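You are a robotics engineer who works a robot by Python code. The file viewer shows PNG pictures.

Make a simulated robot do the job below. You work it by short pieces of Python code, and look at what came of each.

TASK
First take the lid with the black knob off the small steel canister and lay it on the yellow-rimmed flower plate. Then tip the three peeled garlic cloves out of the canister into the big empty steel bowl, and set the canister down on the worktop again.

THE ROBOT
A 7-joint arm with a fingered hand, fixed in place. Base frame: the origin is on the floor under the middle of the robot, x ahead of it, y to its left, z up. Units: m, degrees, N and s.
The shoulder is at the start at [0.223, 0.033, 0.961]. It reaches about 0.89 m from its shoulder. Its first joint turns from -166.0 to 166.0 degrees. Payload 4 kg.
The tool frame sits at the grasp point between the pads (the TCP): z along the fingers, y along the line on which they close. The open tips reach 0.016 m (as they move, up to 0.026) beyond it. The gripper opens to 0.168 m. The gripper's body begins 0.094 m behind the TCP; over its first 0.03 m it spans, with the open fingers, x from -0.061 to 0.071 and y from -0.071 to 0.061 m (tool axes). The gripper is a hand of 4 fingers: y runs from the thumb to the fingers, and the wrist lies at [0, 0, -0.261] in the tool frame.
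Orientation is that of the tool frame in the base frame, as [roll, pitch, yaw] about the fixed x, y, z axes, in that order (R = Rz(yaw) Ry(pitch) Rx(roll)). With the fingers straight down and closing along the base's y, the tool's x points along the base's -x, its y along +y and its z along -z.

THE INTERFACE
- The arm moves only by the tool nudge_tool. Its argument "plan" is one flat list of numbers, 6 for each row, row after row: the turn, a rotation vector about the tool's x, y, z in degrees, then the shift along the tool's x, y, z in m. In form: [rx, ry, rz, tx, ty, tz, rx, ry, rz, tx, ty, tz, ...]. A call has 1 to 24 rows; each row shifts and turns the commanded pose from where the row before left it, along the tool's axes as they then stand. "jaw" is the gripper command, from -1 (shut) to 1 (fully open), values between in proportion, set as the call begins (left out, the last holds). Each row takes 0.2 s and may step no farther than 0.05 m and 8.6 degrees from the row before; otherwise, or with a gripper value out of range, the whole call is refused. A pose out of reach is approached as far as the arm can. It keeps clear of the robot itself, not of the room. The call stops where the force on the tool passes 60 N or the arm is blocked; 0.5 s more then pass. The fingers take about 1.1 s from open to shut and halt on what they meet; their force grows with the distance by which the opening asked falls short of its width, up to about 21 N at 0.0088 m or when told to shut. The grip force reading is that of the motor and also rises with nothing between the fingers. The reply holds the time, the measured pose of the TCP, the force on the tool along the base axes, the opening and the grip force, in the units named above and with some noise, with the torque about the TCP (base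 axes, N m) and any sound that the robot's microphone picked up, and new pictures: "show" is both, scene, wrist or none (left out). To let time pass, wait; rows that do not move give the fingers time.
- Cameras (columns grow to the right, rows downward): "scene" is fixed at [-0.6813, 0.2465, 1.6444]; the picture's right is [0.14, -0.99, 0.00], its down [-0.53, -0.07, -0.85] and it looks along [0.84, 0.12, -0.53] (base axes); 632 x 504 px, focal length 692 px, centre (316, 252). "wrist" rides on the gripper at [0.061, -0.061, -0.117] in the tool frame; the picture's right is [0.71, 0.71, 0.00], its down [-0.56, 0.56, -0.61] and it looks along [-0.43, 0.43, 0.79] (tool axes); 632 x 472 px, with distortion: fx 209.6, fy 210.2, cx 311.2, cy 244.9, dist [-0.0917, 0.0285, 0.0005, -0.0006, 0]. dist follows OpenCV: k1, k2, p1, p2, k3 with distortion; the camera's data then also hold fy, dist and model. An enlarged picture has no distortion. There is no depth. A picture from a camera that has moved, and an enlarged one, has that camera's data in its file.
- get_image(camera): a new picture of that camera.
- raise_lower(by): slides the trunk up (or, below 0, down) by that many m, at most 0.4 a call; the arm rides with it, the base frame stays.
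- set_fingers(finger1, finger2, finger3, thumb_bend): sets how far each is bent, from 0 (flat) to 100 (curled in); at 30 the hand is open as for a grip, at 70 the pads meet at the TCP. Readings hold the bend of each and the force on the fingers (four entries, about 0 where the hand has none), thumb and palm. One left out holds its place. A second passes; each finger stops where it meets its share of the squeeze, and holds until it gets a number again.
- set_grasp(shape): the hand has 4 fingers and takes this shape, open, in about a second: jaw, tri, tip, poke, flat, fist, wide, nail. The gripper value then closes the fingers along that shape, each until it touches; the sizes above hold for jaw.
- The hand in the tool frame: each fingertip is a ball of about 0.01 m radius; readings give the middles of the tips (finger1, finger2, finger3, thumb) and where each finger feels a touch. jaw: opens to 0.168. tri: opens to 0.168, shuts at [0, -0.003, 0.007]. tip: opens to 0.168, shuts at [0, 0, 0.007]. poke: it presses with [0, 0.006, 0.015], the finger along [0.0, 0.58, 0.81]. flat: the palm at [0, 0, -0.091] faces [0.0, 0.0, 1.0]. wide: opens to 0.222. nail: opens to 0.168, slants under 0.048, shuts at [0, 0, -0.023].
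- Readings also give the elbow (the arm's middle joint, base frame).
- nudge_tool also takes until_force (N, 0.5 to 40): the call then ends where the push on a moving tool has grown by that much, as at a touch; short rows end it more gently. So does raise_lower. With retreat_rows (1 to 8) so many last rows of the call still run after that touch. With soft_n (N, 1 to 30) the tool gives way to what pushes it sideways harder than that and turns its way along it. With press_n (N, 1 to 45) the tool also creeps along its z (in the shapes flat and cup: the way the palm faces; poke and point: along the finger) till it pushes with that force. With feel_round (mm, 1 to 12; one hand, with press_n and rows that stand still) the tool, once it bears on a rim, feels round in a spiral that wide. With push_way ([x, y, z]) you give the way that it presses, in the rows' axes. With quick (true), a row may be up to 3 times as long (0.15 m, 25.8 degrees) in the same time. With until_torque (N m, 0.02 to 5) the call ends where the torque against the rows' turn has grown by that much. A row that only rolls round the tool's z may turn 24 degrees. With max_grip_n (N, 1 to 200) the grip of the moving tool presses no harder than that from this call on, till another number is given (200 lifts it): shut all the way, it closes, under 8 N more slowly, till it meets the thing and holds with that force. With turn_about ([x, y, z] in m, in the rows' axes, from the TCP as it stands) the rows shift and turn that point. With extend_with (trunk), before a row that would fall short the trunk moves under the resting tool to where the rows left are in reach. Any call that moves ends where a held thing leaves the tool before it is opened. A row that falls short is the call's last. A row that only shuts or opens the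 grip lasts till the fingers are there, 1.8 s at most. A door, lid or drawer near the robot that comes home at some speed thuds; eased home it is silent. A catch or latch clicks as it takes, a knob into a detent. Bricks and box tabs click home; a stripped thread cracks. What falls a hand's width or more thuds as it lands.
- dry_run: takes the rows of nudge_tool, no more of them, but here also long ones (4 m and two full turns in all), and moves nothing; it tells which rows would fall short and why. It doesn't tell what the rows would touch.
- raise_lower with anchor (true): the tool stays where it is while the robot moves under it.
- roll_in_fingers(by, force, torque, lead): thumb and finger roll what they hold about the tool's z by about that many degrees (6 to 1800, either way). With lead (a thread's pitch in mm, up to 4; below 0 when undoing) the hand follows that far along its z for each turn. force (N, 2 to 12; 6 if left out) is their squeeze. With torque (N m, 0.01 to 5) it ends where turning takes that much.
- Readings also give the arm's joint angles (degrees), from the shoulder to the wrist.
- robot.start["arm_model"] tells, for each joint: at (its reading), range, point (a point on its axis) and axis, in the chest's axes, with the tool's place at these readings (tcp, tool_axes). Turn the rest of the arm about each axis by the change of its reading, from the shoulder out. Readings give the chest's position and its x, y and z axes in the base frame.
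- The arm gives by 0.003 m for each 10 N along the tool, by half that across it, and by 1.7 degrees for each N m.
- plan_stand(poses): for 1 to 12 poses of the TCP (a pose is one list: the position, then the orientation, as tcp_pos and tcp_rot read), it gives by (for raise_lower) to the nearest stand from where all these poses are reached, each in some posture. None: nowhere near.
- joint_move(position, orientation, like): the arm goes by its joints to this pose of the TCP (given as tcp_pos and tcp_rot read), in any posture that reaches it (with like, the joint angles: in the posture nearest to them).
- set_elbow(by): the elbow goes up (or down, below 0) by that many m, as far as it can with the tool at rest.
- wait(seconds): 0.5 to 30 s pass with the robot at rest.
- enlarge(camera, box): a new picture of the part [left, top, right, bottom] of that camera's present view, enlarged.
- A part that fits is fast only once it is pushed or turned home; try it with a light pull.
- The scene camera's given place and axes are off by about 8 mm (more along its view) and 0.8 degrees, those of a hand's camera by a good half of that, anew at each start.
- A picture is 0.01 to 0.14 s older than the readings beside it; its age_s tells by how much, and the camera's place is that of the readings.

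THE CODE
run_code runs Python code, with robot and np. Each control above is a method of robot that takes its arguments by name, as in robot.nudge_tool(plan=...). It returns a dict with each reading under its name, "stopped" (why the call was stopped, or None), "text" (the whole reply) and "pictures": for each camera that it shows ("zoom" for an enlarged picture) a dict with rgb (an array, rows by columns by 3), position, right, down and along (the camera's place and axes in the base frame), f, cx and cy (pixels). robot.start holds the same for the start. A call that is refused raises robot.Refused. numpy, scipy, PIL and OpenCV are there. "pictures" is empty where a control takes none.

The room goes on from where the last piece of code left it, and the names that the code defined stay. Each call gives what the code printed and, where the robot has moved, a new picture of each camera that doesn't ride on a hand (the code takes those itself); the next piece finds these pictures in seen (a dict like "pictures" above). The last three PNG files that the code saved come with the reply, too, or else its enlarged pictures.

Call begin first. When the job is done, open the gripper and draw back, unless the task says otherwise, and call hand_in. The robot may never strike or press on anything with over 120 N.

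Request:
begin()

```text
The code runs in /workdir/runs/start0.
clock: 0.0
tcp_pos: [0.5099, 0.1316, 1.1541]
tcp_rot: [179.9, -0.1, -180.0]
contact_force: [1.0, 0.8, -0.4]
moment: [-0.02, -0.01, 0.02]
grip_width: 0.168
grip_force: 0.1
shape: jaw
bend: [30.0, 30.0, 30.0, 30.0]
finger forces: [0.0, 0.0, 0.0, 0.1, 0.1, 0.0]
fingertips: [[0.0931, -0.0001, 0.0072], [0.0001, 0.0927, 0.0066], [-0.0926, 0.0001, 0.0072], [-0.001, -0.093, 0.007]]
joint angles: [-11.3, -7.6, 0.5, 73.7, 0.0, 105.8, -71.1]
elbow: [0.2599, 0.046, 1.3069]
trunk travel left (down, up): [-0.525, 0.065]
chest position: [-0.0, -0.0006, 1.0407]
chest axes: [[1.0, 0.0, 0.0], [0.0, 1.0, -0.0001], [0.0, 0.0001, 1.0]]
at 0 s; pictures: scene
```

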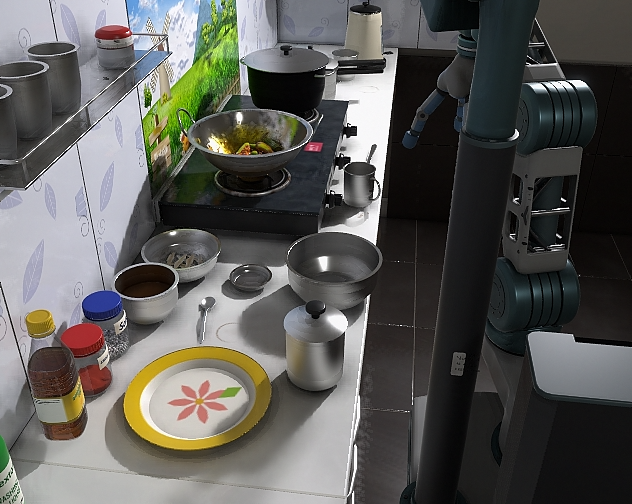

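```python
import json
from PIL import Image
s=robot.start
for k,v in s.items():
    if k!='pictures': print(k, v)
for k,v in s['pictures'].items():
    print(k,{a:b for a,b in v.items() if a!='rgb'})
r=robot.get_image(camera='wrist')
print({a:b for a,b in r['pictures']['wrist'].items() if a!='rgb'})
Image.fromarray(r['pictures']['wrist']['rgb']).save('w.png')
r=robot.enlarge(camera='scene',box=[100,210,400,460])
print({a:b for a,b in r['pictures']['zoom'].items() if a!='rgb'})
Image.fromarray(r['pictures']['zoom']['rgb']).save('z.png')
r=robot.enlarge(camera='scene',box=[255,280,385,400])
Image.fromarray(r['pictures']['zoom']['rgb']).save('z2.png')
```

```text
stopped None
text clock: 0.0
tcp_pos: [0.5099, 0.1316, 1.1541]
tcp_rot: [179.9, -0.1, -180.0]
contact_force: [1.0, 0.8, -0.4]
moment: [-0.02, -0.01, 0.02]
grip_width: 0.168
grip_force: 0.1
shape: jaw
bend: [30.0, 30.0, 30.0, 30.0]
finger forces: [0.0, 0.0, 0.0, 0.1, 0.1, 0.0]
fingertips: [[0.0931, -0.0001, 0.0072], [0.0001, 0.0927, 0.0066], [-0.0926, 0.0001, 0.0072], [-0.001, -0.093, 0.007]]
joint angles: [-11.3, -7.6, 0.5, 73.7, 0.0, 105.8, -71.1]
elbow: [0.2599, 0.046, 1.3069]
trunk travel left (down, up): [-0.525, 0.065]
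chest position: [-0.0, -0.0006, 1.0407]
chest axes: [[1.0, 0.0, 0.0], [0.0, 1.0, -0.0001], [0.0, 0.0001, 1.0]]
clock 0.0
tcp_pos [0.5099, 0.1316, 1.1541]
tcp_rot [179.9, -0.1, -180.0]
contact_force [1.0, 0.8, -0.4]
moment [-0.02, -0.01, 0.02]
grip_width 0.168
grip_force 0.1
shape jaw
bend [30.0, 30.0, 30.0, 30.0]
finger forces [0.0, 0.0, 0.0, 0.1, 0.1, 0.0]
fingertips [[0.0931, -0.0001, 0.0072], [0.0001, 0.0927, 0.0066], [-0.0926, 0.0001, 0.0072], [-0.001, -0.093, 0.007]]
joint angles [-11.3, -7.6, 0.5, 73.7, 0.0, 105.8, -71.1]
elbow [0.2599, 0.046, 1.3069]
trunk travel left (down, up) [-0.525, 0.065]
chest position [-0.0, -0.0006, 1.0407]
chest axes [[1.0, 0.0, 0.0], [0.0, 1.0, -0.0001], [0.0, 0.0001, 1.0]]
arm_model {'at': [-11.3, -7.6, 0.55, 73.68, -0.03, 105.76, -71.08], 'range': [[-164.0, 164.0], [-135.0, 135.0], [-84.0, 118.0], [2.0, 147.0], [-84.0, 84.0], [-115.0, 115.0], [-172.0, 172.0]], 'point': [[0.06, -0.0001, -0.1597], [0.2228, 0.0324, -0.0797], [0.2228, 0.0324, 0.0001], [0.2591, 0.0448, 0.262], [0.4425, 0.1076, 0.3541], [0.5107, 0.131, 0.3744], [0.5107, 0.131, 0.3044]], 'axis': [[0.0, 0.0001, -1.0], [0.0, 0.0001, -1.0], [-0.3239, 0.9461, 0.0001], [-0.3239, 0.9461, 0.0001], [0.2572, 0.0881, -0.9623], [-0.3243, 0.9459, 0.0], [0.0002, 0.0, -1.0]], 'slides': [False, False, False, False, False, False, False], 'tcp': [0.5107, 0.131, 0.1137], 'tool_axes': [[-1.0, -0.0001, -0.0002], [-0.0001, 1.0, 0.0], [0.0002, 0.0, -1.0]]}
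scene {'position': array([-0.6813,  0.2465,  1.6444]), 'right': array([ 0.1368, -0.9906,  0.    ]), 'down': array([-0.5253, -0.0726, -0.8478]), 'along': array([ 0.8398,  0.116 , -0.5303]), 'f': 692.4, 'cx': 316.0, 'cy': 252.0, 'age_s': 0.078}
wrist {'position': array([0.4497, 0.0708, 1.2713]), 'right': array([-7.080e-01,  7.063e-01,  7.000e-04]), 'down': array([0.5573, 0.5581, 0.6148]), 'along': array([ 0.4339,  0.4356, -0.7886]), 'f': 209.6, 'cx': 311.2, 'cy': 244.9, 'fy': 210.2, 'dist': array([-0.0917,  0.0285,  0.0005, -0.0006,  0.    ]), 'model': 'radial', 'age_s': 0.05}
{'position': array([0.4497, 0.0708, 1.2713]), 'right': array([-7.080e-01,  7.063e-01,  7.000e-04]), 'down': array([0.5573, 0.5581, 0.6148]), 'along': array([ 0.4339,  0.4356, -0.7886]), 'f': 209.6, 'cx': 311.2, 'cy': 244.9, 'fy': 210.2, 'dist': array([-0.0917,  0.0285,  0.0005, -0.0006,  0.    ]), 'model': 'radial', 'age_s': 0.05}
{'position': array([-0.6813,  0.2465,  1.6444]), 'right': array([ 0.1368, -0.9906,  0.    ]), 'down': array([-0.5253, -0.0726, -0.8478]), 'along': array([ 0.8398,  0.116 , -0.5303]), 'f': 1395.8, 'cx': 449.1, 'cy': 84.7, 'age_s': 0.078}
at 0 s; pictures: w.png, z.png, z2.png
```

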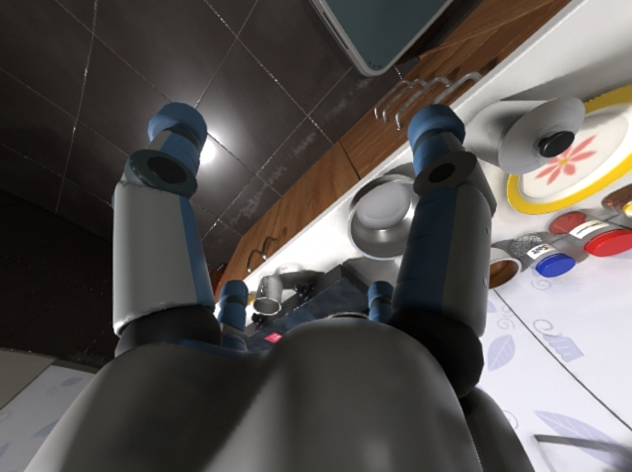

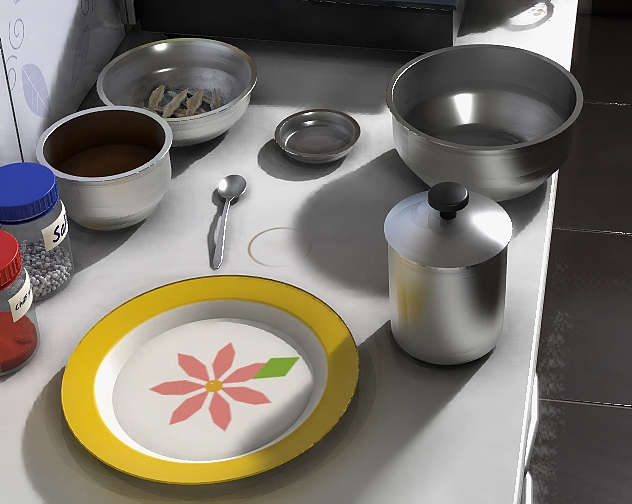

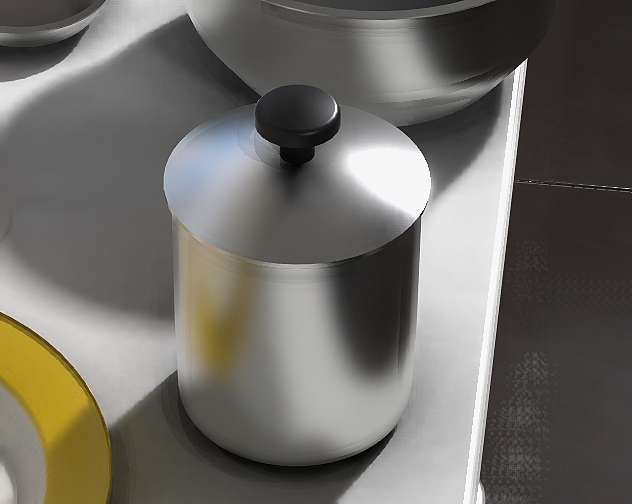

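```python
import cv2
from scipy.spatial.transform import Rotation as Rot
np.set_printoptions(precision=4,suppress=True)
def ray(c,u,v):
    if 'dist' in c and c['dist'] is not None and np.any(np.array(c['dist'])!=0):
        K=np.array([[c['f'],0,c['cx']],[0,c.get('fy',c['f']),c['cy']],[0,0,1]])
        p=cv2.undistortPointsIter(np.array([[[u,v]]],float),K,np.array(c['dist'],float),None,None,(3,100,1e-9))[0,0]
    else:
        p=[(u-c['cx'])/c['f'],(v-c['cy'])/c.get('fy',c['f'])]
    d=np.array(c['right'])*p[0]+np.array(c['down'])*p[1]+np.array(c['along'])
    return np.array(c['position']),d/np.linalg.norm(d)
def proj(c,P):
    P=np.atleast_2d(P)-np.array(c['position'])
    Q=np.stack([P@np.array(c['right']),P@np.array(c['down']),P@np.array(c['along'])],1)
    x=Q[:,0]/Q[:,2];y=Q[:,1]/Q[:,2]
    if 'dist' in c and c['dist'] is not None:
        k1,k2,p1,p2,k3=c['dist'];r2=x*x+y*y
        s=1+k1*r2+k2*r2**2+k3*r2**3
        x,y=x*s+2*p1*x*y+p2*(r2+2*x*x),y*s+p1*(r2+2*y*y)+2*p2*x*y
    return np.stack([c['cx']+c['f']*x,c['cy']+c.get('fy',c['f'])*y],1)
def tri(obs):
    A=np.zeros((3,3));b=np.zeros(3);R=[]
    for c,u,v in obs:
        o,d=ray(c,u,v);M=np.eye(3)-np.outer(d,d);A+=M;b+=M@o;R.append((o,M))
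    P=np.linalg.solve(A,b)
    return P,[round(float(np.linalg.norm(M@(P-o))),4) for o,M in R]
def onz(c,u,v,z):
    o,d=ray(c,u,v);return o+d*(z-o[2])/d[2]
S0=robot.start['pictures']['scene'];W0=robot.start['pictures']['wrist']
print('knob',tri([(S0,315.5,306),(W0,559,144)]))
print('flower',tri([(S0,200,401),(W0,566,158)]))
print('blue cap',tri([(S0,101,302),(W0,556,266)]))
print('red cap',tri([(S0,82,335),(W0,612,245)]))
print('bowl rim ctr',tri([(S0,334,257),(W0,388,216)]))
r=robot.enlarge(camera='wrist',box=[450,60,632,230])
Image.fromarray(r['pictures']['zoom']['rgb']).save('z.png')
print({a:b for a,b in r['pictures']['zoom'].items() if a!='rgb'})
```

```text
knob (array([0.2345, 0.3715, 0.9581]), [0.0032, 0.0032])
flower (array([0.1315, 0.5515, 0.8178]), [0.004, 0.004])
blue cap (array([0.2517, 0.7598, 0.9154]), [0.0021, 0.0021])
red cap (array([0.1578, 0.7538, 0.9173]), [0.0012, 0.0012])
bowl rim ctr (array([0.4956, 0.3625, 0.8823]), [0.0133, 0.0133])
{'position': array([0.4497, 0.0708, 1.2713]), 'right': array([-0.708 ,  0.7063,  0.0007]), 'down': array([0.5573, 0.5581, 0.6148]), 'along': array([ 0.4339,  0.4356, -0.7886]), 'f': 538.6, 'cx': -303.0, 'cy': 512.1, 'age_s': 0.05}
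at 0 s; pictures: z.png
```

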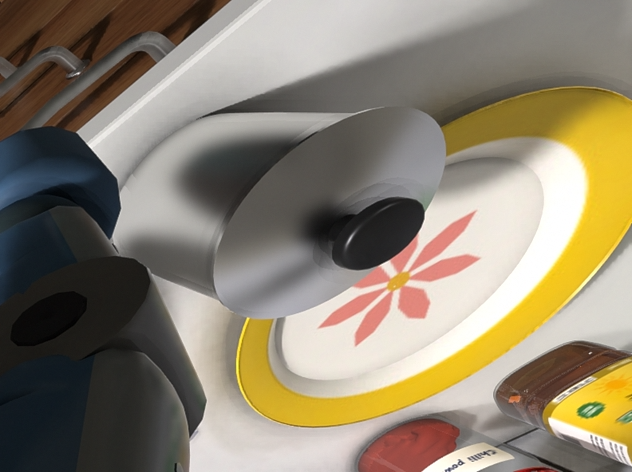

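```python
last=robot.start
def Rof(r): return Rot.from_euler('xyz',r['tcp_rot'],degrees=True).as_matrix()
def Pof(r): return np.array(r['tcp_pos'],float)
def show(r,keys=('stopped','clock','tcp_pos','tcp_rot','contact_force','moment','grip_width','grip_force','bend','finger forces','joint angles','elbow')):
    print(' | '.join(f"{k}: {r.get(k)}" for k in keys))
def rows_to(P0,R0,P1,R1,step=0.03,ang=6.0):
    rv=Rot.from_matrix(R0.T@R1).as_rotvec()
    n=int(max(1,np.ceil(np.linalg.norm(P1-P0)/step-1e-9),np.ceil(np.degrees(np.linalg.norm(rv))/ang-1e-9)))
    rows=[];R=R0.copy();dR=Rot.from_rotvec(rv/n).as_matrix()
    for i in range(n):
        rows.append(list(np.degrees(rv/n))+list(R.T@(P1-P0)/n));R=R@dR
    return rows
def flat(rows): return [float(x) for r in rows for x in r]
def move(P,R=None,step=0.03,ang=6.0,verbose=True,**kw):
    global last
    P0,R0=Pof(last),Rof(last)
    if R is None: R=R0
    rows=rows_to(P0,R0,np.array(P,float),R,step,ang)
    for i in range(0,len(rows),24):
        last=robot.nudge_tool(plan=flat(rows[i:i+24]),**kw)
        if last['stopped']: break
    if verbose: show(last)
    return last
def dry(wps):
    P0,R0=Pof(last),Rof(last);rows=[]
    for P,R in wps:
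        P=np.array(P,float)
        rows.append(list(np.degrees(Rot.from_matrix(R0.T@R).as_rotvec()))+list(R0.T@(P-P0)));P0,R0=P,R
    r=robot.dry_run(plan=flat(rows));print(r['text']);return r
def Rdown(yaw): return Rot.from_euler('z',yaw,degrees=True).as_matrix()@np.diag([-1.,1,-1])
def grab(cam='wrist',name=None,box=None):
    if box is None: c=robot.get_image(camera=cam)['pictures'][cam]
    else: c=robot.enlarge(camera=cam,box=[int(b) for b in box])['pictures']['zoom']
    if name: Image.fromarray(c['rgb']).save(name)
    return c
dry([([0.30,0.30,1.15],Rdown(0)),([0.235,0.372,1.10],Rdown(0)),([0.235,0.372,0.95],Rdown(0)),([0.235,0.372,1.0],Rdown(0)),([0.13,0.55,1.0],Rdown(0)),([0.13,0.55,0.86],Rdown(0))])
move([0.40,0.33,1.15],Rdown(0))
W1=grab('wrist','w.png')
```

```text
every row is in reach
fingertips at the last pose, as now bent (base frame): [[0.038, 0.549, 0.852], [0.131, 0.642, 0.852], [0.224, 0.549, 0.852], [0.131, 0.456, 0.852]]
stopped: None | clock: 2.2 | tcp_pos: [0.4003, 0.3296, 1.1488] | tcp_rot: [179.9, -0.1, -180.0] | contact_force: [-0.2, 0.0, 0.0] | moment: [0.0, 0.01, -0.01] | grip_width: 0.168 | grip_force: 0.0 | bend: [30.0, 30.0, 30.0, 30.0] | finger forces: [0.1, 0.0, 0.0, 0.0, 0.0, 0.0] | joint angles: [-35.1, -13.6, 1.5, 73.9, -0.3, 104.6, -41.0] | elbow: [0.2222, 0.1266, 1.3019]
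at 2 s; pictures: scene, w.png
```

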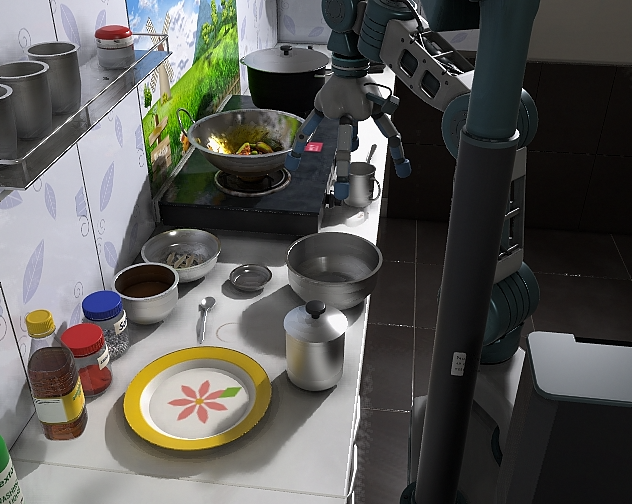

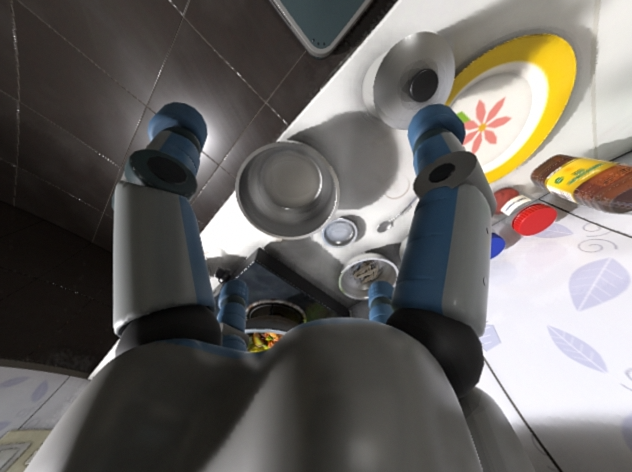

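```python
Z1b=grab('wrist','z1.png',[215,120,365,260])
Z1c=grab('wrist','z2.png',[345,15,495,140])
FK={}
ims=[]
for b in [0,15,30,40,50,60,66]:
    last=robot.set_fingers(finger1=b,finger2=b,finger3=b,thumb_bend=b)
    FK[b]=np.array(last['fingertips']);print(b,last['bend'],last['fingertips'],last['grip_width'])
    if b in (0,30,50,66):
        c=grab('scene',None,[270,60,430,200]);ims.append(c['rgb'])
Image.fromarray(np.vstack([np.hstack(ims[:2]),np.hstack(ims[2:])])).save('f.png')
last=robot.set_grasp(shape='jaw');show(last)
```

```text
0 [5.0, 5.0, 5.0, 2.0] [[0.1236, -0.0007, -0.0127], [0.0, 0.1234, -0.0131], [-0.1242, 0.0004, -0.0127], [-0.0004, -0.1267, -0.0146]] 0.1614
15 [14.0, 15.0, 15.0, 15.0] [[0.1127, 0.0003, -0.0034], [0.0002, 0.1132, -0.0043], [-0.1132, -0.0006, -0.0044], [-0.0002, -0.1124, -0.0036]] 0.1451
30 [30.0, 30.0, 29.0, 29.0] [[0.0933, 0.0005, 0.0069], [-0.0005, 0.0938, 0.007], [-0.0937, -0.0005, 0.0074], [0.0003, -0.0931, 0.0062]] 0.1173
40 [34.0, 34.0, 32.0, 39.0] [[0.0839, 0.0002, 0.0068], [-0.0003, 0.0841, 0.0077], [-0.0889, -0.0004, 0.0062], [-0.0006, -0.0732, 0.0071]] 0.0963
50 [48.0, 48.0, 46.0, 50.0] [[0.0548, 0.0, 0.0078], [0.0002, 0.0546, 0.0077], [-0.0587, 0.0002, 0.0091], [-0.0005, -0.0506, 0.0065]] 0.0606
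60 [60.0, 60.0, 59.0, 59.0] [[0.0312, 0.0004, 0.0069], [-0.0001, 0.0309, 0.0069], [-0.0325, 0.0004, 0.0075], [0.0007, -0.0304, 0.006]] 0.0287
66 [66.0, 66.0, 66.0, 66.0] [[0.0182, 0.0001, 0.0076], [-0.0003, 0.0182, 0.0069], [-0.0178, -0.0001, 0.0069], [-0.0001, -0.0179, 0.0074]] 0.0105
stopped: None | clock: 10.8 | tcp_pos: [0.4004, 0.3298, 1.149] | tcp_rot: [179.9, -0.1, -180.0] | contact_force: [0.3, 0.0, 0.1] | moment: [0.0, 0.01, -0.05] | grip_width: 0.1541 | grip_force: 0.1 | bend: [36.0, 36.0, 36.0, 33.0] | finger forces: [0.0, 0.1, 0.0, 0.0, 0.1, 0.0] | joint angles: [-35.1, -13.6, 1.5, 73.8, -0.1, 104.7, -41.2] | elbow: [0.2222, 0.1266, 1.3019]
at 11 s; pictures: scene, z1.png, z2.png, f.png
```

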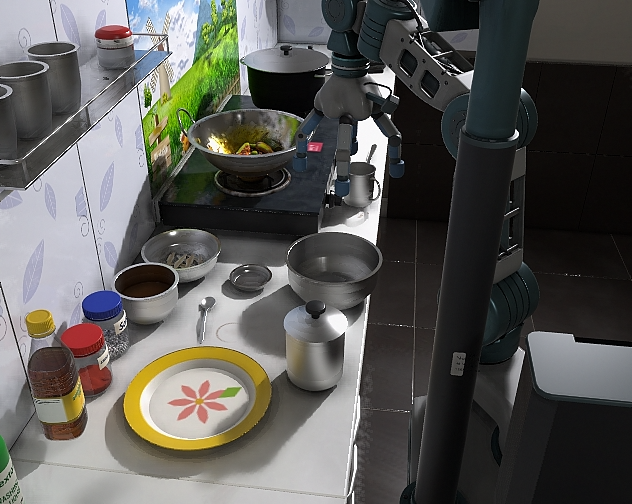

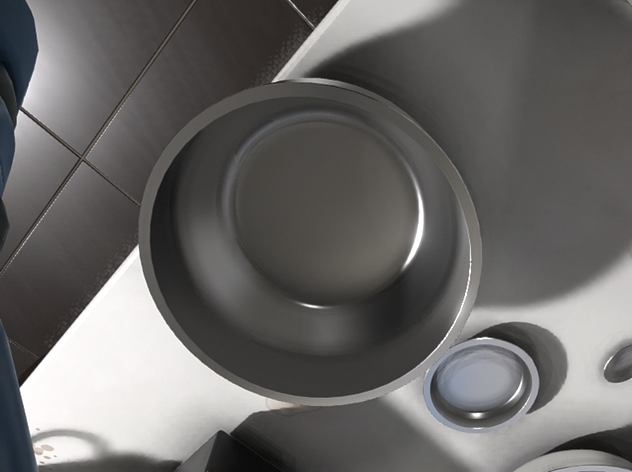

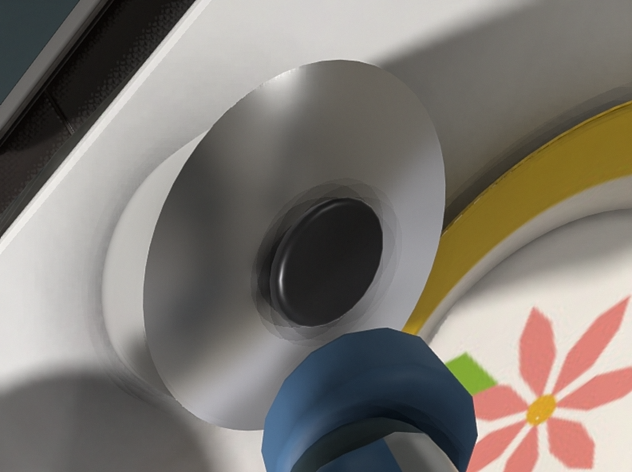

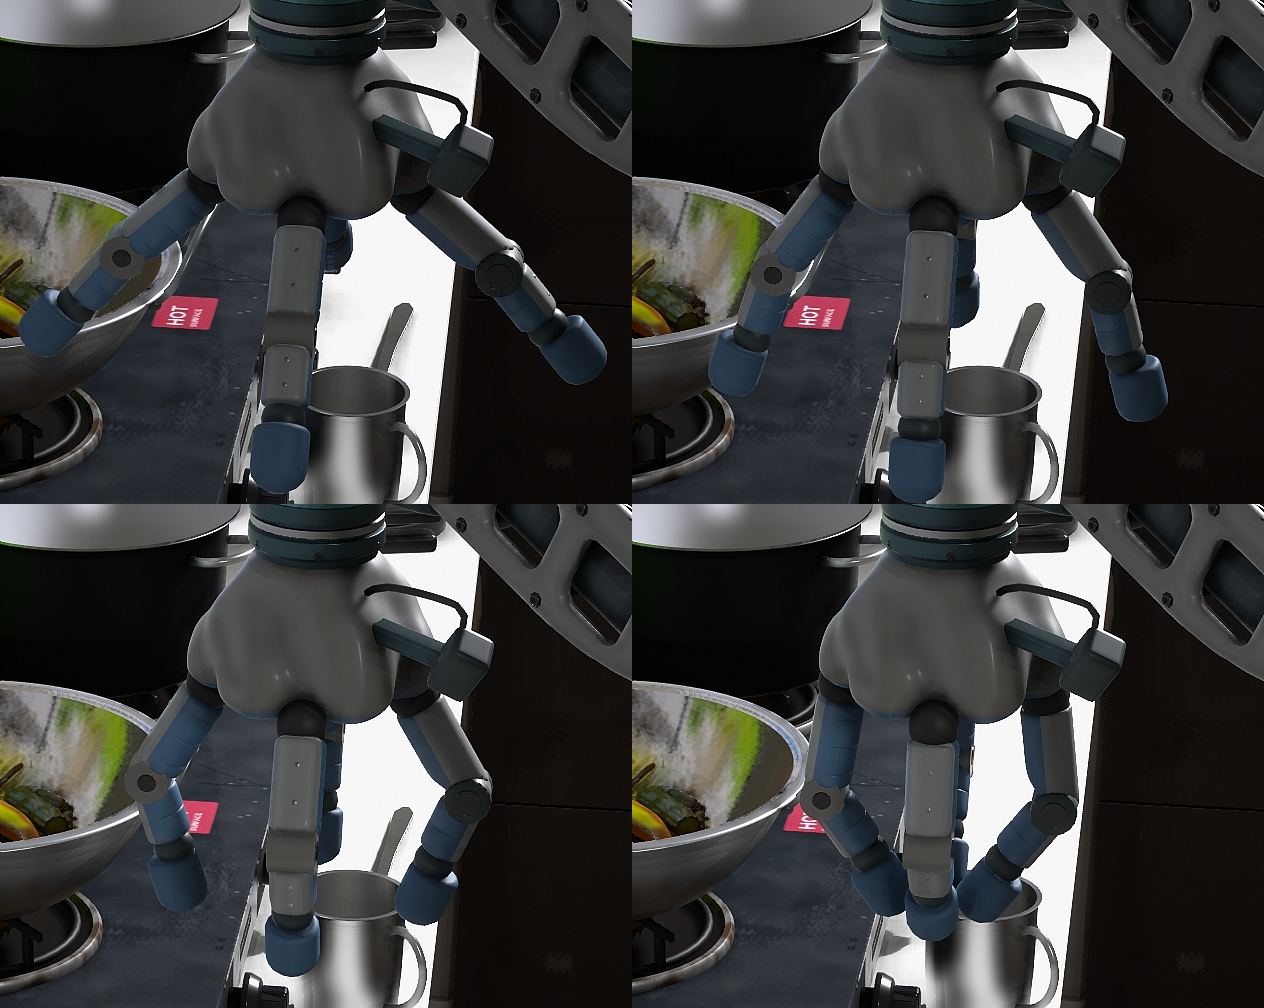

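```python
V={}
last=robot.nudge_tool(plan=[0]*6,jaw=1)
for yaw in [0,90,-90]:
    move([0.235,0.372,1.03],Rdown(yaw) if yaw!=-90 else Rdown(0),ang=8)
    if yaw==-90: move([0.235,0.372,1.03],Rdown(-90),ang=8)
    c=grab('wrist');uv=proj(c,[0.235,0.372,0.93])[0]
    z=grab('wrist',None,[uv[0]-80,uv[1]-70,uv[0]+80,uv[1]+70])
    V[yaw]=(c,z,dict(last))
    Image.fromarray(np.hstack([c['rgb'],z['rgb']])).save(f'v{yaw}.png')
```

```text
stopped: None | clock: 13.1 | tcp_pos: [0.2341, 0.3707, 1.0303] | tcp_rot: [179.9, 0.0, -180.0] | contact_force: [-0.7, -0.3, -0.5] | moment: [0.0, 0.01, -0.01] | grip_width: 0.1679 | grip_force: 0.0 | bend: [30.0, 30.0, 30.0, 30.0] | finger forces: [0.0, 0.0, 0.0, 0.1, 0.0, 0.0] | joint angles: [-54.5, -17.4, -16.6, 115.9, 0.9, 80.7, -18.9] | elbow: [0.146, 0.0994, 1.3037]
stopped: None | clock: 16.0 | tcp_pos: [0.2357, 0.3717, 1.0296] | tcp_rot: [-179.8, -0.2, -89.8] | contact_force: [-1.0, -1.0, 0.8] | moment: [0.0, 0.0, 0.02] | grip_width: 0.1679 | grip_force: 0.1 | bend: [30.0, 30.0, 30.0, 30.0] | finger forces: [0.1, 0.0, 0.1, 0.0, 0.1, 0.1] | joint angles: [-40.5, -39.3, -11.8, 111.7, 1.2, 80.2, -101.6] | elbow: [0.1849, 0.0891, 1.3046]
stopped: None | clock: 18.8 | tcp_pos: [0.2355, 0.373, 1.029] | tcp_rot: [-179.9, 0.0, 179.3] | contact_force: [-0.1, 0.2, -0.3] | moment: [0.01, 0.03, 0.0] | grip_width: 0.1679 | grip_force: 0.0 | bend: [30.0, 30.0, 30.0, 30.0] | finger forces: [0.0, 0.0, 0.0, 0.0, 0.0, 0.0] | joint angles: [-54.0, -17.7, -16.0, 115.6, 0.0, 80.5, -17.6] | elbow: [0.1466, 0.096, 1.3035]
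stopped: None | clock: 21.6 | tcp_pos: [0.2348, 0.372, 1.031] | tcp_rot: [180.0, 0.1, 90.1] | contact_force: [0.7, -0.3, 0.3] | moment: [0.01, -0.01, -0.01] | grip_width: 0.1679 | grip_force: 0.0 | bend: [30.0, 30.0, 30.0, 30.0] | finger forces: [0.1, 0.1, 0.0, 0.1, 0.0, 0.0] | joint angles: [-68.7, 6.8, -17.2, 116.1, 0.2, 81.0, 61.7] | elbow: [0.097, 0.1184, 1.3009]
at 22 s; pictures: scene, v0.png, v90.png, v-90.png
```

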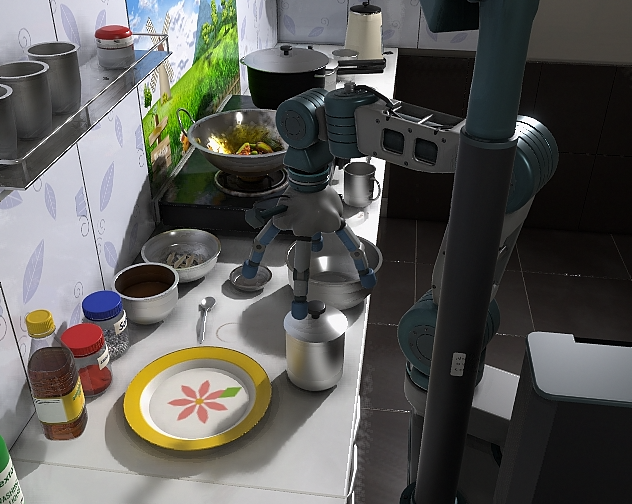

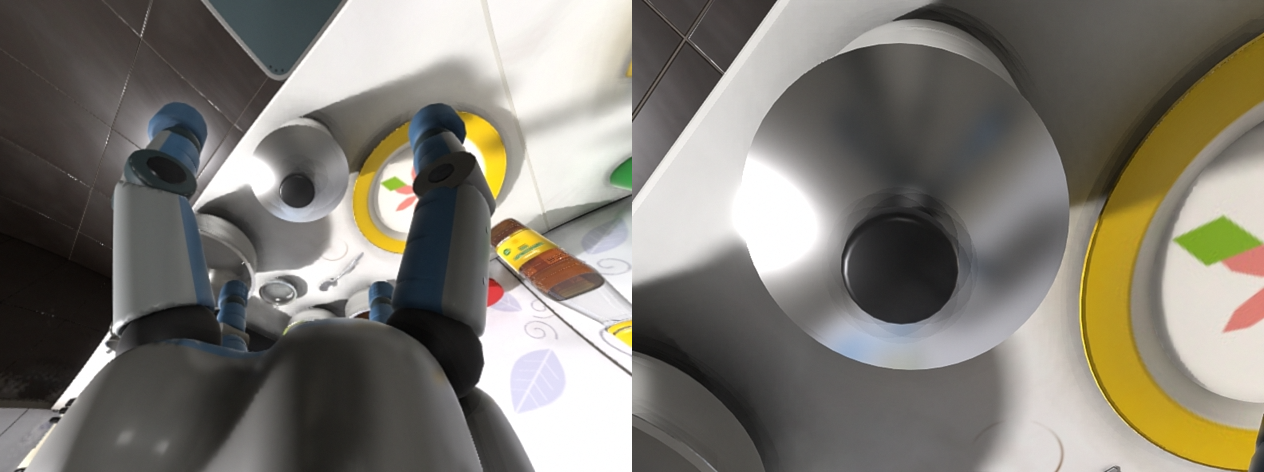

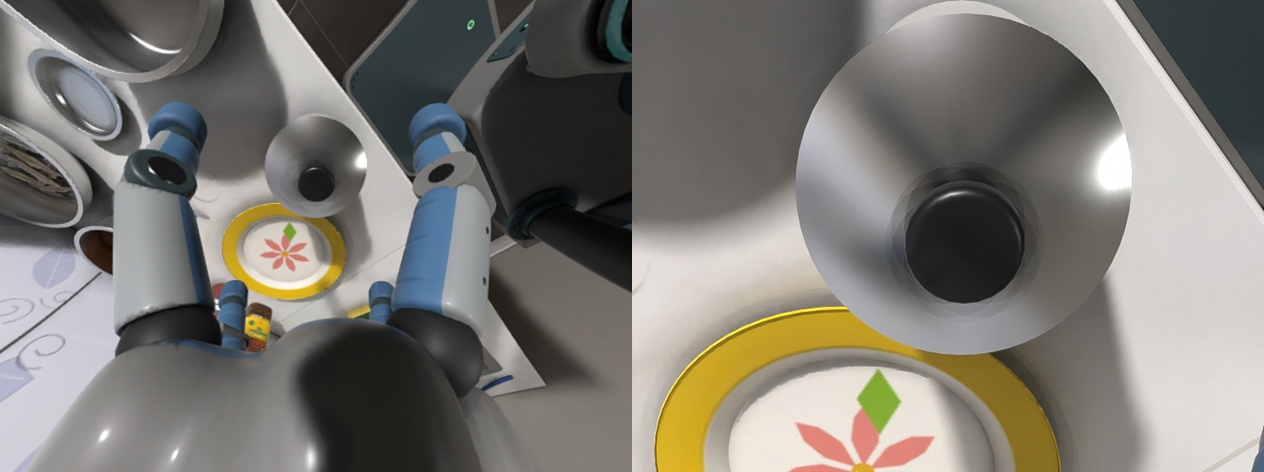

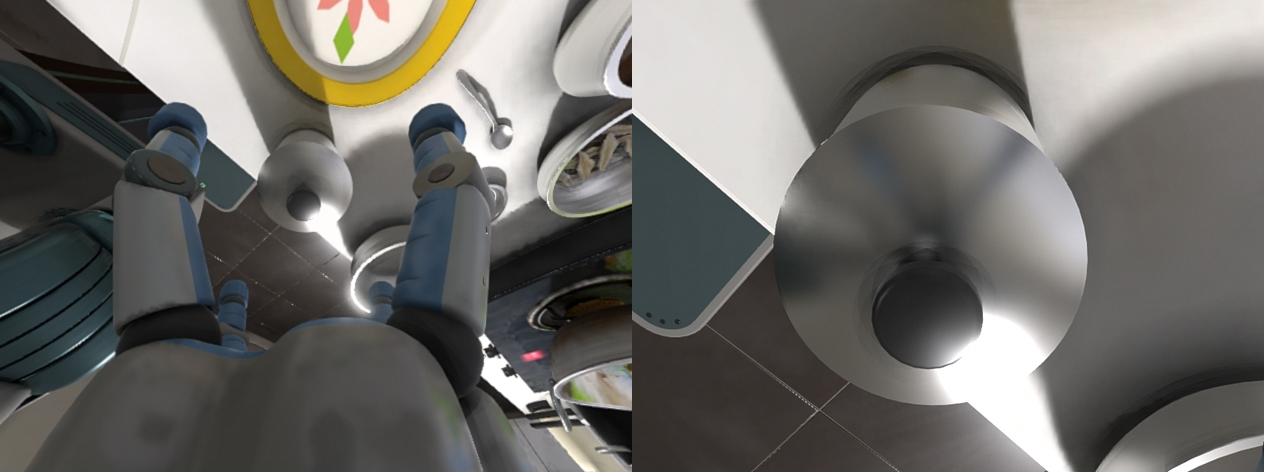

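```python
from scipy.optimize import least_squares
def fitcirc(obs,x0,fixz=None):
    def res(x):
        out=[]
        z=x[2] if fixz is None else fixz
        for c,pts in obs:
            for u,v in pts:
                p=onz(c,u,v,z);out.append(np.hypot(p[0]-x[0],p[1]-x[1])-x[3])
        if fixz is not None: out.append(x[2]-fixz)
        return out
    s=least_squares(res,x0);return s.x,np.round(np.abs(s.fun).max(),4)
lidobs=[(V[0][1],[(273,43),(437,205),(268,369),(110,200)]),(V[90][1],[(330,13),(499,180),(330,354),(164,185)]),(V[-90][1],[(298,105),(455,255),(300,405),(142,250)])]
far=[(Z1c,[(340,60),(445,190),(143,310),(240,430),(210,128)])]
print('lid',fitcirc(lidobs,[.235,.37,.92,.05]),fitcirc(lidobs+far,[.235,.37,.92,.05]))
kn=[(V[0][1],268,268),(V[90][1],333,243),(V[-90][1],295.5,315)]
print('knob',tri(kn),tri(kn+[(Z1c,327,262)]))
for c,w in [(V[0][1],116),(V[90][1],120),(V[-90][1],111)]:
    print(w/c['f']*np.dot(tri(kn)[0]-c['position'],c['along']))
print('leaf tip',tri([(V[0][1],1174-632,240),(V[90][1],878-632,369),(V[-90][0],342,63)]))
print('flower',tri([(V[90][0],284,254),(W1,483,127),(W0,566,158)]))
SZ=grab('scene','z.png',[100,210,400,460])
print('bowl',fitcirc([(Z1b,[(310,79),(482,250),(320,406),(139,230),(200,110),(430,130),(200,365)]),(SZ,[(485,44),(583,100),(386,97),(480,155)])],[.49,.36,.88,.1]))
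print('plate',fitcirc([(V[90][0],[(222,250),(345,255),(287,299),(268,203)]),(W1,[(540,33),(577,75),(530,156)]),(SZ,[(62,385),(359,365),(220,275),(200,483)])],[.13,.55,.83,.1]))
```

```text
lid (array([0.2398, 0.3594, 0.9284, 0.0536]), np.float64(0.0014)) (array([0.2397, 0.3597, 0.9291, 0.0533]), np.float64(0.0018))
knob (array([0.2399, 0.3592, 0.9578]), [0.0018, 0.0011, 0.0019]) (array([0.2395, 0.3594, 0.959 ]), [0.0021, 0.0011, 0.0018, 0.0012])
0.03444676154279703
0.034515283065920645
0.03442835503693033
leaf tip (array([0.1828, 0.4783, 0.8243]), [0.0006, 0.0004, 0.0008])
flower (array([0.1384, 0.5422, 0.823 ]), [0.0025, 0.0009, 0.0033])
bowl (array([0.4943, 0.3652, 0.8914, 0.1022]), np.float64(0.0114))
plate (array([0.1364, 0.5518, 0.8328, 0.1228]), np.float64(0.0068))
at 22 s; pictures: z.png
```

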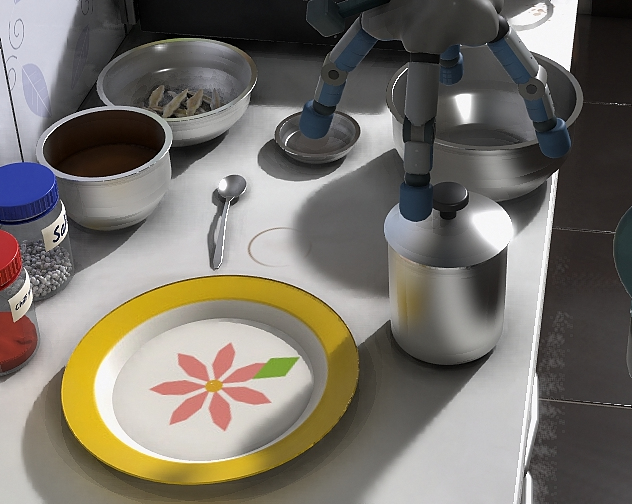

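```python
CX,CY=0.2398,0.3593
move([CX,CY,1.03],Rdown(0),ang=8)
move([CX,CY,1.00],Rdown(0),jaw=-0.9)
last=robot.wait(seconds=1);show(last);print(last['fingertips'])
a=grab('scene',None,[265,250,375,350])
last=robot.nudge_tool(plan=[0,0,0,0,0,0.0015]*22,until_force=2);show(last);print(last['fingertips']);print(last['text'])
b=grab('scene',None,[265,250,375,350])
Image.fromarray(np.hstack([a['rgb'],b['rgb']])).save('z.png')
grab('wrist','w.png')
```

```text
stopped: None | clock: 24.3 | tcp_pos: [0.2409, 0.3592, 1.0301] | tcp_rot: [179.5, 0.0, -179.7] | contact_force: [-0.4, 1.2, 0.5] | moment: [0.03, -0.01, -0.01] | grip_width: 0.1679 | grip_force: 0.0 | bend: [30.0, 30.0, 30.0, 30.0] | finger forces: [0.0, 0.0, 0.1, 0.1, 0.1, 0.0] | joint angles: [-52.6, -17.6, -18.6, 117.6, -0.8, 80.6, -19.3] | elbow: [0.1458, 0.0864, 1.3021]
stopped: None | clock: 25.2 | tcp_pos: [0.2399, 0.3603, 1.0007] | tcp_rot: [-179.9, 0.1, -179.8] | contact_force: [1.0, 0.6, -0.6] | moment: [0.0, -0.01, -0.01] | grip_width: 0.1247 | grip_force: 0.0 | bend: [40.0, 40.0, 40.0, 41.0] | finger forces: [0.1, 0.1, 0.0, 0.1, 0.0, 0.1] | joint angles: [-52.8, -18.3, -17.5, 122.5, 0.4, 75.1, -19.5] | elbow: [0.1455, 0.0928, 1.3007]
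stopped: None | clock: 26.2 | tcp_pos: [0.2399, 0.3604, 1.0005] | tcp_rot: [-179.9, 0.1, -179.8] | contact_force: [0.0, -0.4, 0.1] | moment: [-0.02, -0.03, -0.03] | grip_width: 0.0482 | grip_force: 0.0 | bend: [57.0, 57.0, 57.0, 60.0] | finger forces: [0.0, 0.0, 0.1, 0.0, 0.0, 0.0] | joint angles: [-52.8, -18.3, -17.5, 122.5, 0.4, 75.0, -19.5] | elbow: [0.1455, 0.0928, 1.3007]
[[0.0384, -0.0012, 0.0068], [0.0004, 0.0383, 0.007], [-0.038, 0.0004, 0.0067], [-0.0002, -0.0311, 0.0068]]
stopped: stopped in row 11: the force on the tool changed by as much as was asked; the commanded pose now lies on the row's line, as far along as the tool got | clock: 29.0 | tcp_pos: [0.2392, 0.3587, 0.9859] | tcp_rot: [-179.9, 0.1, -179.8] | contact_force: [0.2, 0.6, 1.1] | moment: [0.01, -0.01, 0.0] | grip_width: 0.0089 | grip_force: 0.1 | bend: [68.0, 68.0, 68.0, 68.0] | finger forces: [0.5, 0.0, 0.8, 0.1, 0.0, 0.1] | joint angles: [-52.6, -18.5, -17.1, 125.2, 0.4, 71.9, -19.5] | elbow: [0.1478, 0.0908, 1.2992]
[[0.0146, 0.0004, 0.0073], [-0.0005, 0.0139, 0.0057], [-0.0146, 0.0002, 0.0064], [-0.0002, -0.0143, 0.0069]]
clock: 29.0
tcp_pos: [0.2392, 0.3587, 0.9859]
tcp_rot: [-179.9, 0.1, -179.8]
contact_force: [0.2, 0.6, 1.1]
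moment: [0.01, -0.01, 0.0]
grip_width: 0.0089
grip_force: 0.1
shape: jaw
bend: [68.0, 68.0, 68.0, 68.0]
finger forces: [0.5, 0.0, 0.8, 0.1, 0.0, 0.1]
fingertips: [[0.0146, 0.0004, 0.0073], [-0.0005, 0.0139, 0.0057], [-0.0146, 0.0002, 0.0064], [-0.0002, -0.0143, 0.0069]]
touch: [[0.0139, 0.0011, 0.0179], -, [-0.0139, 0.0011, 0.0185], -]
joint angles: [-52.6, -18.5, -17.1, 125.2, 0.4, 71.9, -19.5]
elbow: [0.1478, 0.0908, 1.2992]
joints allow a turn about the tool's z of: [210.0, -160.0]
trunk travel left (down, up): [-0.524, 0.066]
chest position: [-0.0002, -0.0007, 1.0402]
chest axes: [[1.0, 0.0, 0.0], [0.0, 1.0, -0.0001], [0.0, 0.0001, 1.0]]
stopped in row 11: the force on the tool changed by as much as was asked; the commanded pose now lies on the row's line, as far along as the tool got
at 29 s; pictures: scene, z.png, w.png
```

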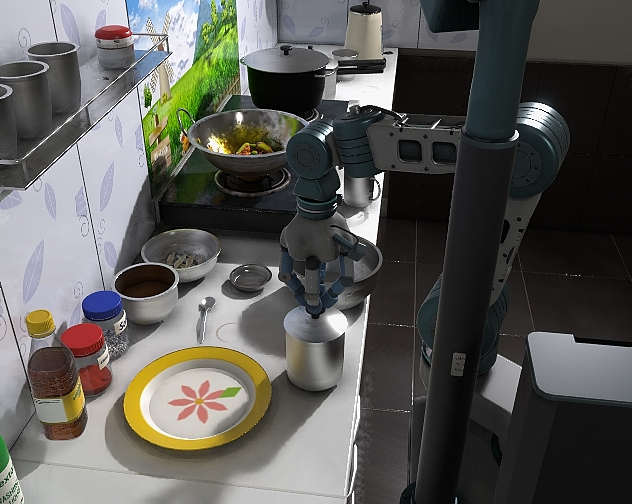

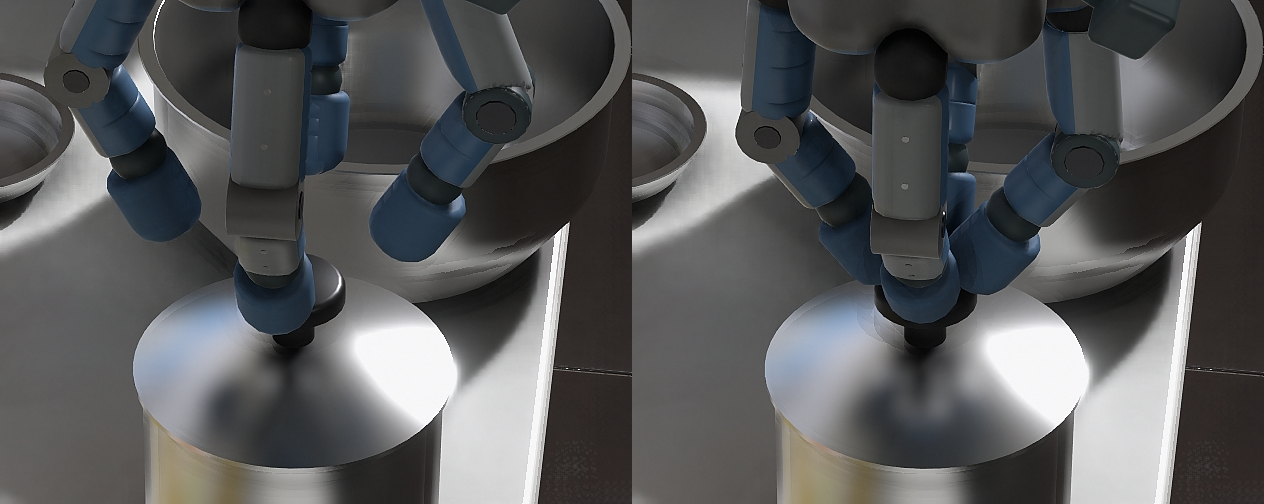

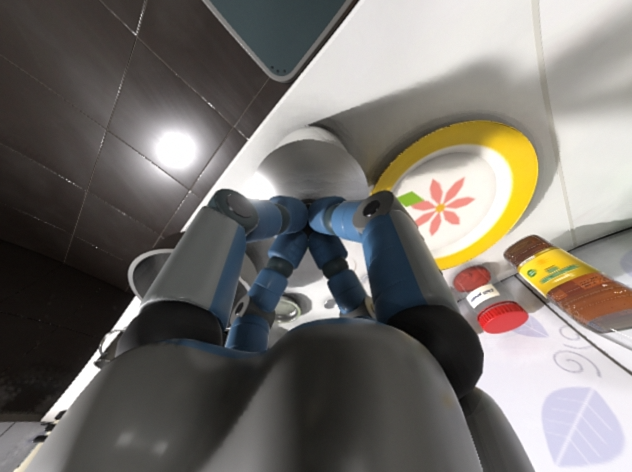

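```python
move([CX,CY,1.0],Rdown(0),step=0.008)
last=robot.nudge_tool(plan=[0]*6,jaw=-0.25)
last=robot.wait(seconds=1);show(last)
move([CX,CY,0.965],Rdown(0),step=0.005,until_force=3)
a=grab('scene',None,[265,260,375,360])
last=robot.nudge_tool(plan=[0]*6,jaw=-1,max_grip_n=12)
last=robot.wait(seconds=1);print(last['text'])
b=grab('scene',None,[265,260,375,360])
Image.fromarray(np.hstack([a['rgb'],b['rgb']])).save('z.png')
grab('wrist','w.png',[230,120,400,280])
```

```text
stopped: None | clock: 29.9 | tcp_pos: [0.24, 0.3587, 0.9995] | tcp_rot: [-179.9, -0.2, 179.9] | contact_force: [0.0, -0.1, -0.7] | moment: [0.01, -0.04, 0.03] | grip_width: 0.0089 | grip_force: 0.1 | bend: [68.0, 68.0, 68.0, 68.0] | finger forces: [0.0, 0.1, 0.0, 0.0, 0.0, 0.0] | joint angles: [-52.4, -18.1, -17.4, 122.7, -0.6, 74.8, -18.8] | elbow: [0.1461, 0.0927, 1.3013]
stopped: None | clock: 31.8 | tcp_pos: [0.2398, 0.3587, 0.9993] | tcp_rot: [-179.9, -0.2, 179.9] | contact_force: [-0.5, -0.1, -0.5] | moment: [0.0, 0.02, -0.01] | grip_width: 0.0621 | grip_force: 0.0 | bend: [55.0, 55.0, 55.0, 55.0] | finger forces: [0.0, 0.0, 0.0, 0.0, 0.1, 0.0] | joint angles: [-52.5, -18.1, -17.4, 122.7, -0.6, 74.8, -18.8] | elbow: [0.1461, 0.0927, 1.3013]
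stopped: None | clock: 33.7 | tcp_pos: [0.2406, 0.3612, 0.9653] | tcp_rot: [-179.9, -0.2, 179.9] | contact_force: [-0.3, 0.2, 0.0] | moment: [0.0, -0.01, 0.03] | grip_width: 0.0621 | grip_force: 0.0 | bend: [55.0, 55.0, 55.0, 55.0] | finger forces: [0.0, 0.0, 0.0, 0.0, 0.0, 0.0] | joint angles: [-52.3, -18.5, -15.4, 128.0, -0.4, 67.6, -18.7] | elbow: [0.1499, 0.0967, 1.3048]
clock: 36.4
tcp_pos: [0.2405, 0.3612, 0.9652]
tcp_rot: [-179.9, -0.2, 179.9]
contact_force: [0.3, 1.7, 1.1]
mean force: [0.08, -0.02, 0.17]
moment: [-0.01, -0.04, -0.03]
grip_width: 0.0295
grip_force: 12.4
shape: jaw
bend: [65.0, 65.0, 65.0, 63.0]
finger forces: [11.9, 8.0, 12.5, 0.1, 10.4, 0.0]
fingertips: [[0.0209, 0.0002, 0.005], [-0.0007, 0.0195, 0.0048], [-0.0212, 0.0003, 0.0065], [0.0005, -0.0224, 0.0052]]
touch: [[0.0185, -0.0012, 0.0052], [-0.0001, 0.0159, -0.0007], [-0.0185, -0.0011, 0.0043], [0.0008, -0.0177, 0.0009]]
joint angles: [-52.3, -18.5, -15.4, 128.0, -0.4, 67.6, -18.7]
elbow: [0.1499, 0.0967, 1.3048]
trunk travel left (down, up): [-0.524, 0.066]
chest position: [-0.0002, -0.0006, 1.0402]
chest axes: [[1.0, 0.0, 0.0], [0.0, 1.0, -0.0002], [0.0, 0.0002, 1.0]]
at 36 s; pictures: scene, z.png, w.png
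```

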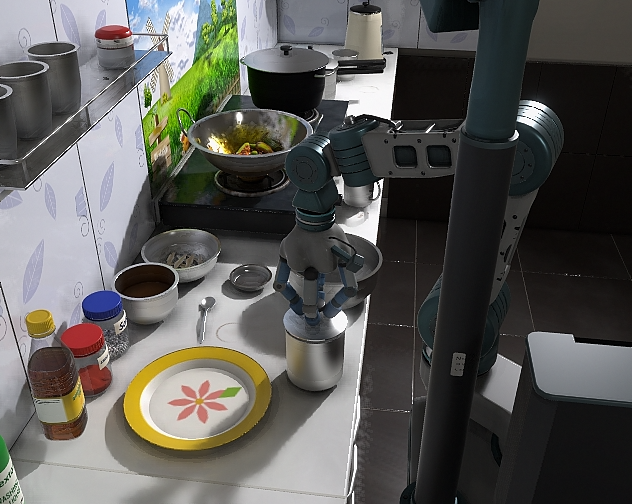

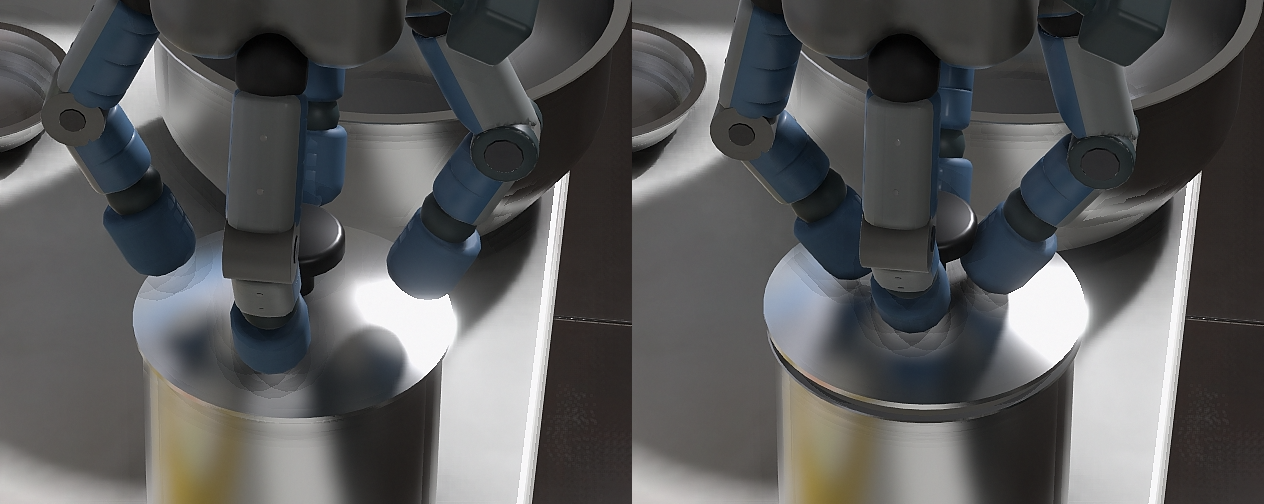

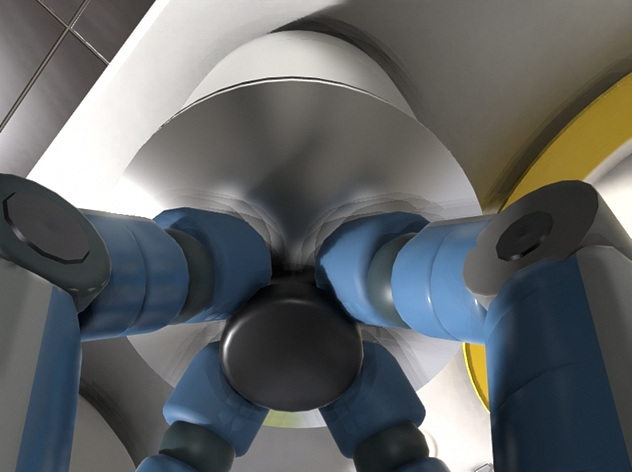

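```python
last=robot.nudge_tool(plan=[0,0,0,0,0,-0.003]*6+[0,0,0,0,0,-0.008]*5);show(last)
last=robot.wait(seconds=1);print(last['text'])
grab('scene','z.png',[245,240,395,400]);grab('wrist','w.png')
```

```text
stopped: None | clock: 39.1 | tcp_pos: [0.2394, 0.3598, 1.0241] | tcp_rot: [-179.9, -0.2, 179.9] | contact_force: [-0.9, 0.3, -0.6] | moment: [0.03, 0.02, 0.05] | grip_width: 0.0295 | grip_force: 11.9 | bend: [65.0, 66.0, 65.0, 63.0] | finger forces: [12.3, 9.1, 12.1, 0.0, 11.2, 0.1] | joint angles: [-52.3, -18.4, -17.8, 118.2, -0.8, 79.8, -18.5] | elbow: [0.1462, 0.0873, 1.2997]
clock: 40.1
tcp_pos: [0.2394, 0.3599, 1.0239]
tcp_rot: [-179.9, -0.2, 179.9]
contact_force: [0.4, -0.1, -1.1]
mean force: [-0.01, 0.07, -0.36]
moment: [-0.01, -0.01, 0.02]
grip_width: 0.0293
grip_force: 11.4
shape: jaw
bend: [65.0, 66.0, 65.0, 63.0]
finger forces: [12.0, 10.2, 12.9, 0.0, 12.8, 0.0]
fingertips: [[0.0209, 0.0002, 0.005], [-0.0007, 0.0195, 0.0048], [-0.0201, -0.0003, 0.0044], [0.0005, -0.0224, 0.0052]]
touch: [[0.0186, -0.0014, 0.0023], [0.0006, 0.0165, 0.0041], [-0.0179, -0.0012, 0.0016], [0.0, -0.0196, 0.0038]]
joint angles: [-52.3, -18.4, -17.7, 118.2, -0.8, 79.7, -18.5]
elbow: [0.1462, 0.0873, 1.2997]
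trunk travel left (down, up): [-0.524, 0.066]
chest position: [-0.0002, -0.0006, 1.0402]
chest axes: [[1.0, 0.0, 0.0], [0.0, 1.0, -0.0002], [0.0, 0.0002, 1.0]]
at 40 s; pictures: scene, z.png, w.png
```

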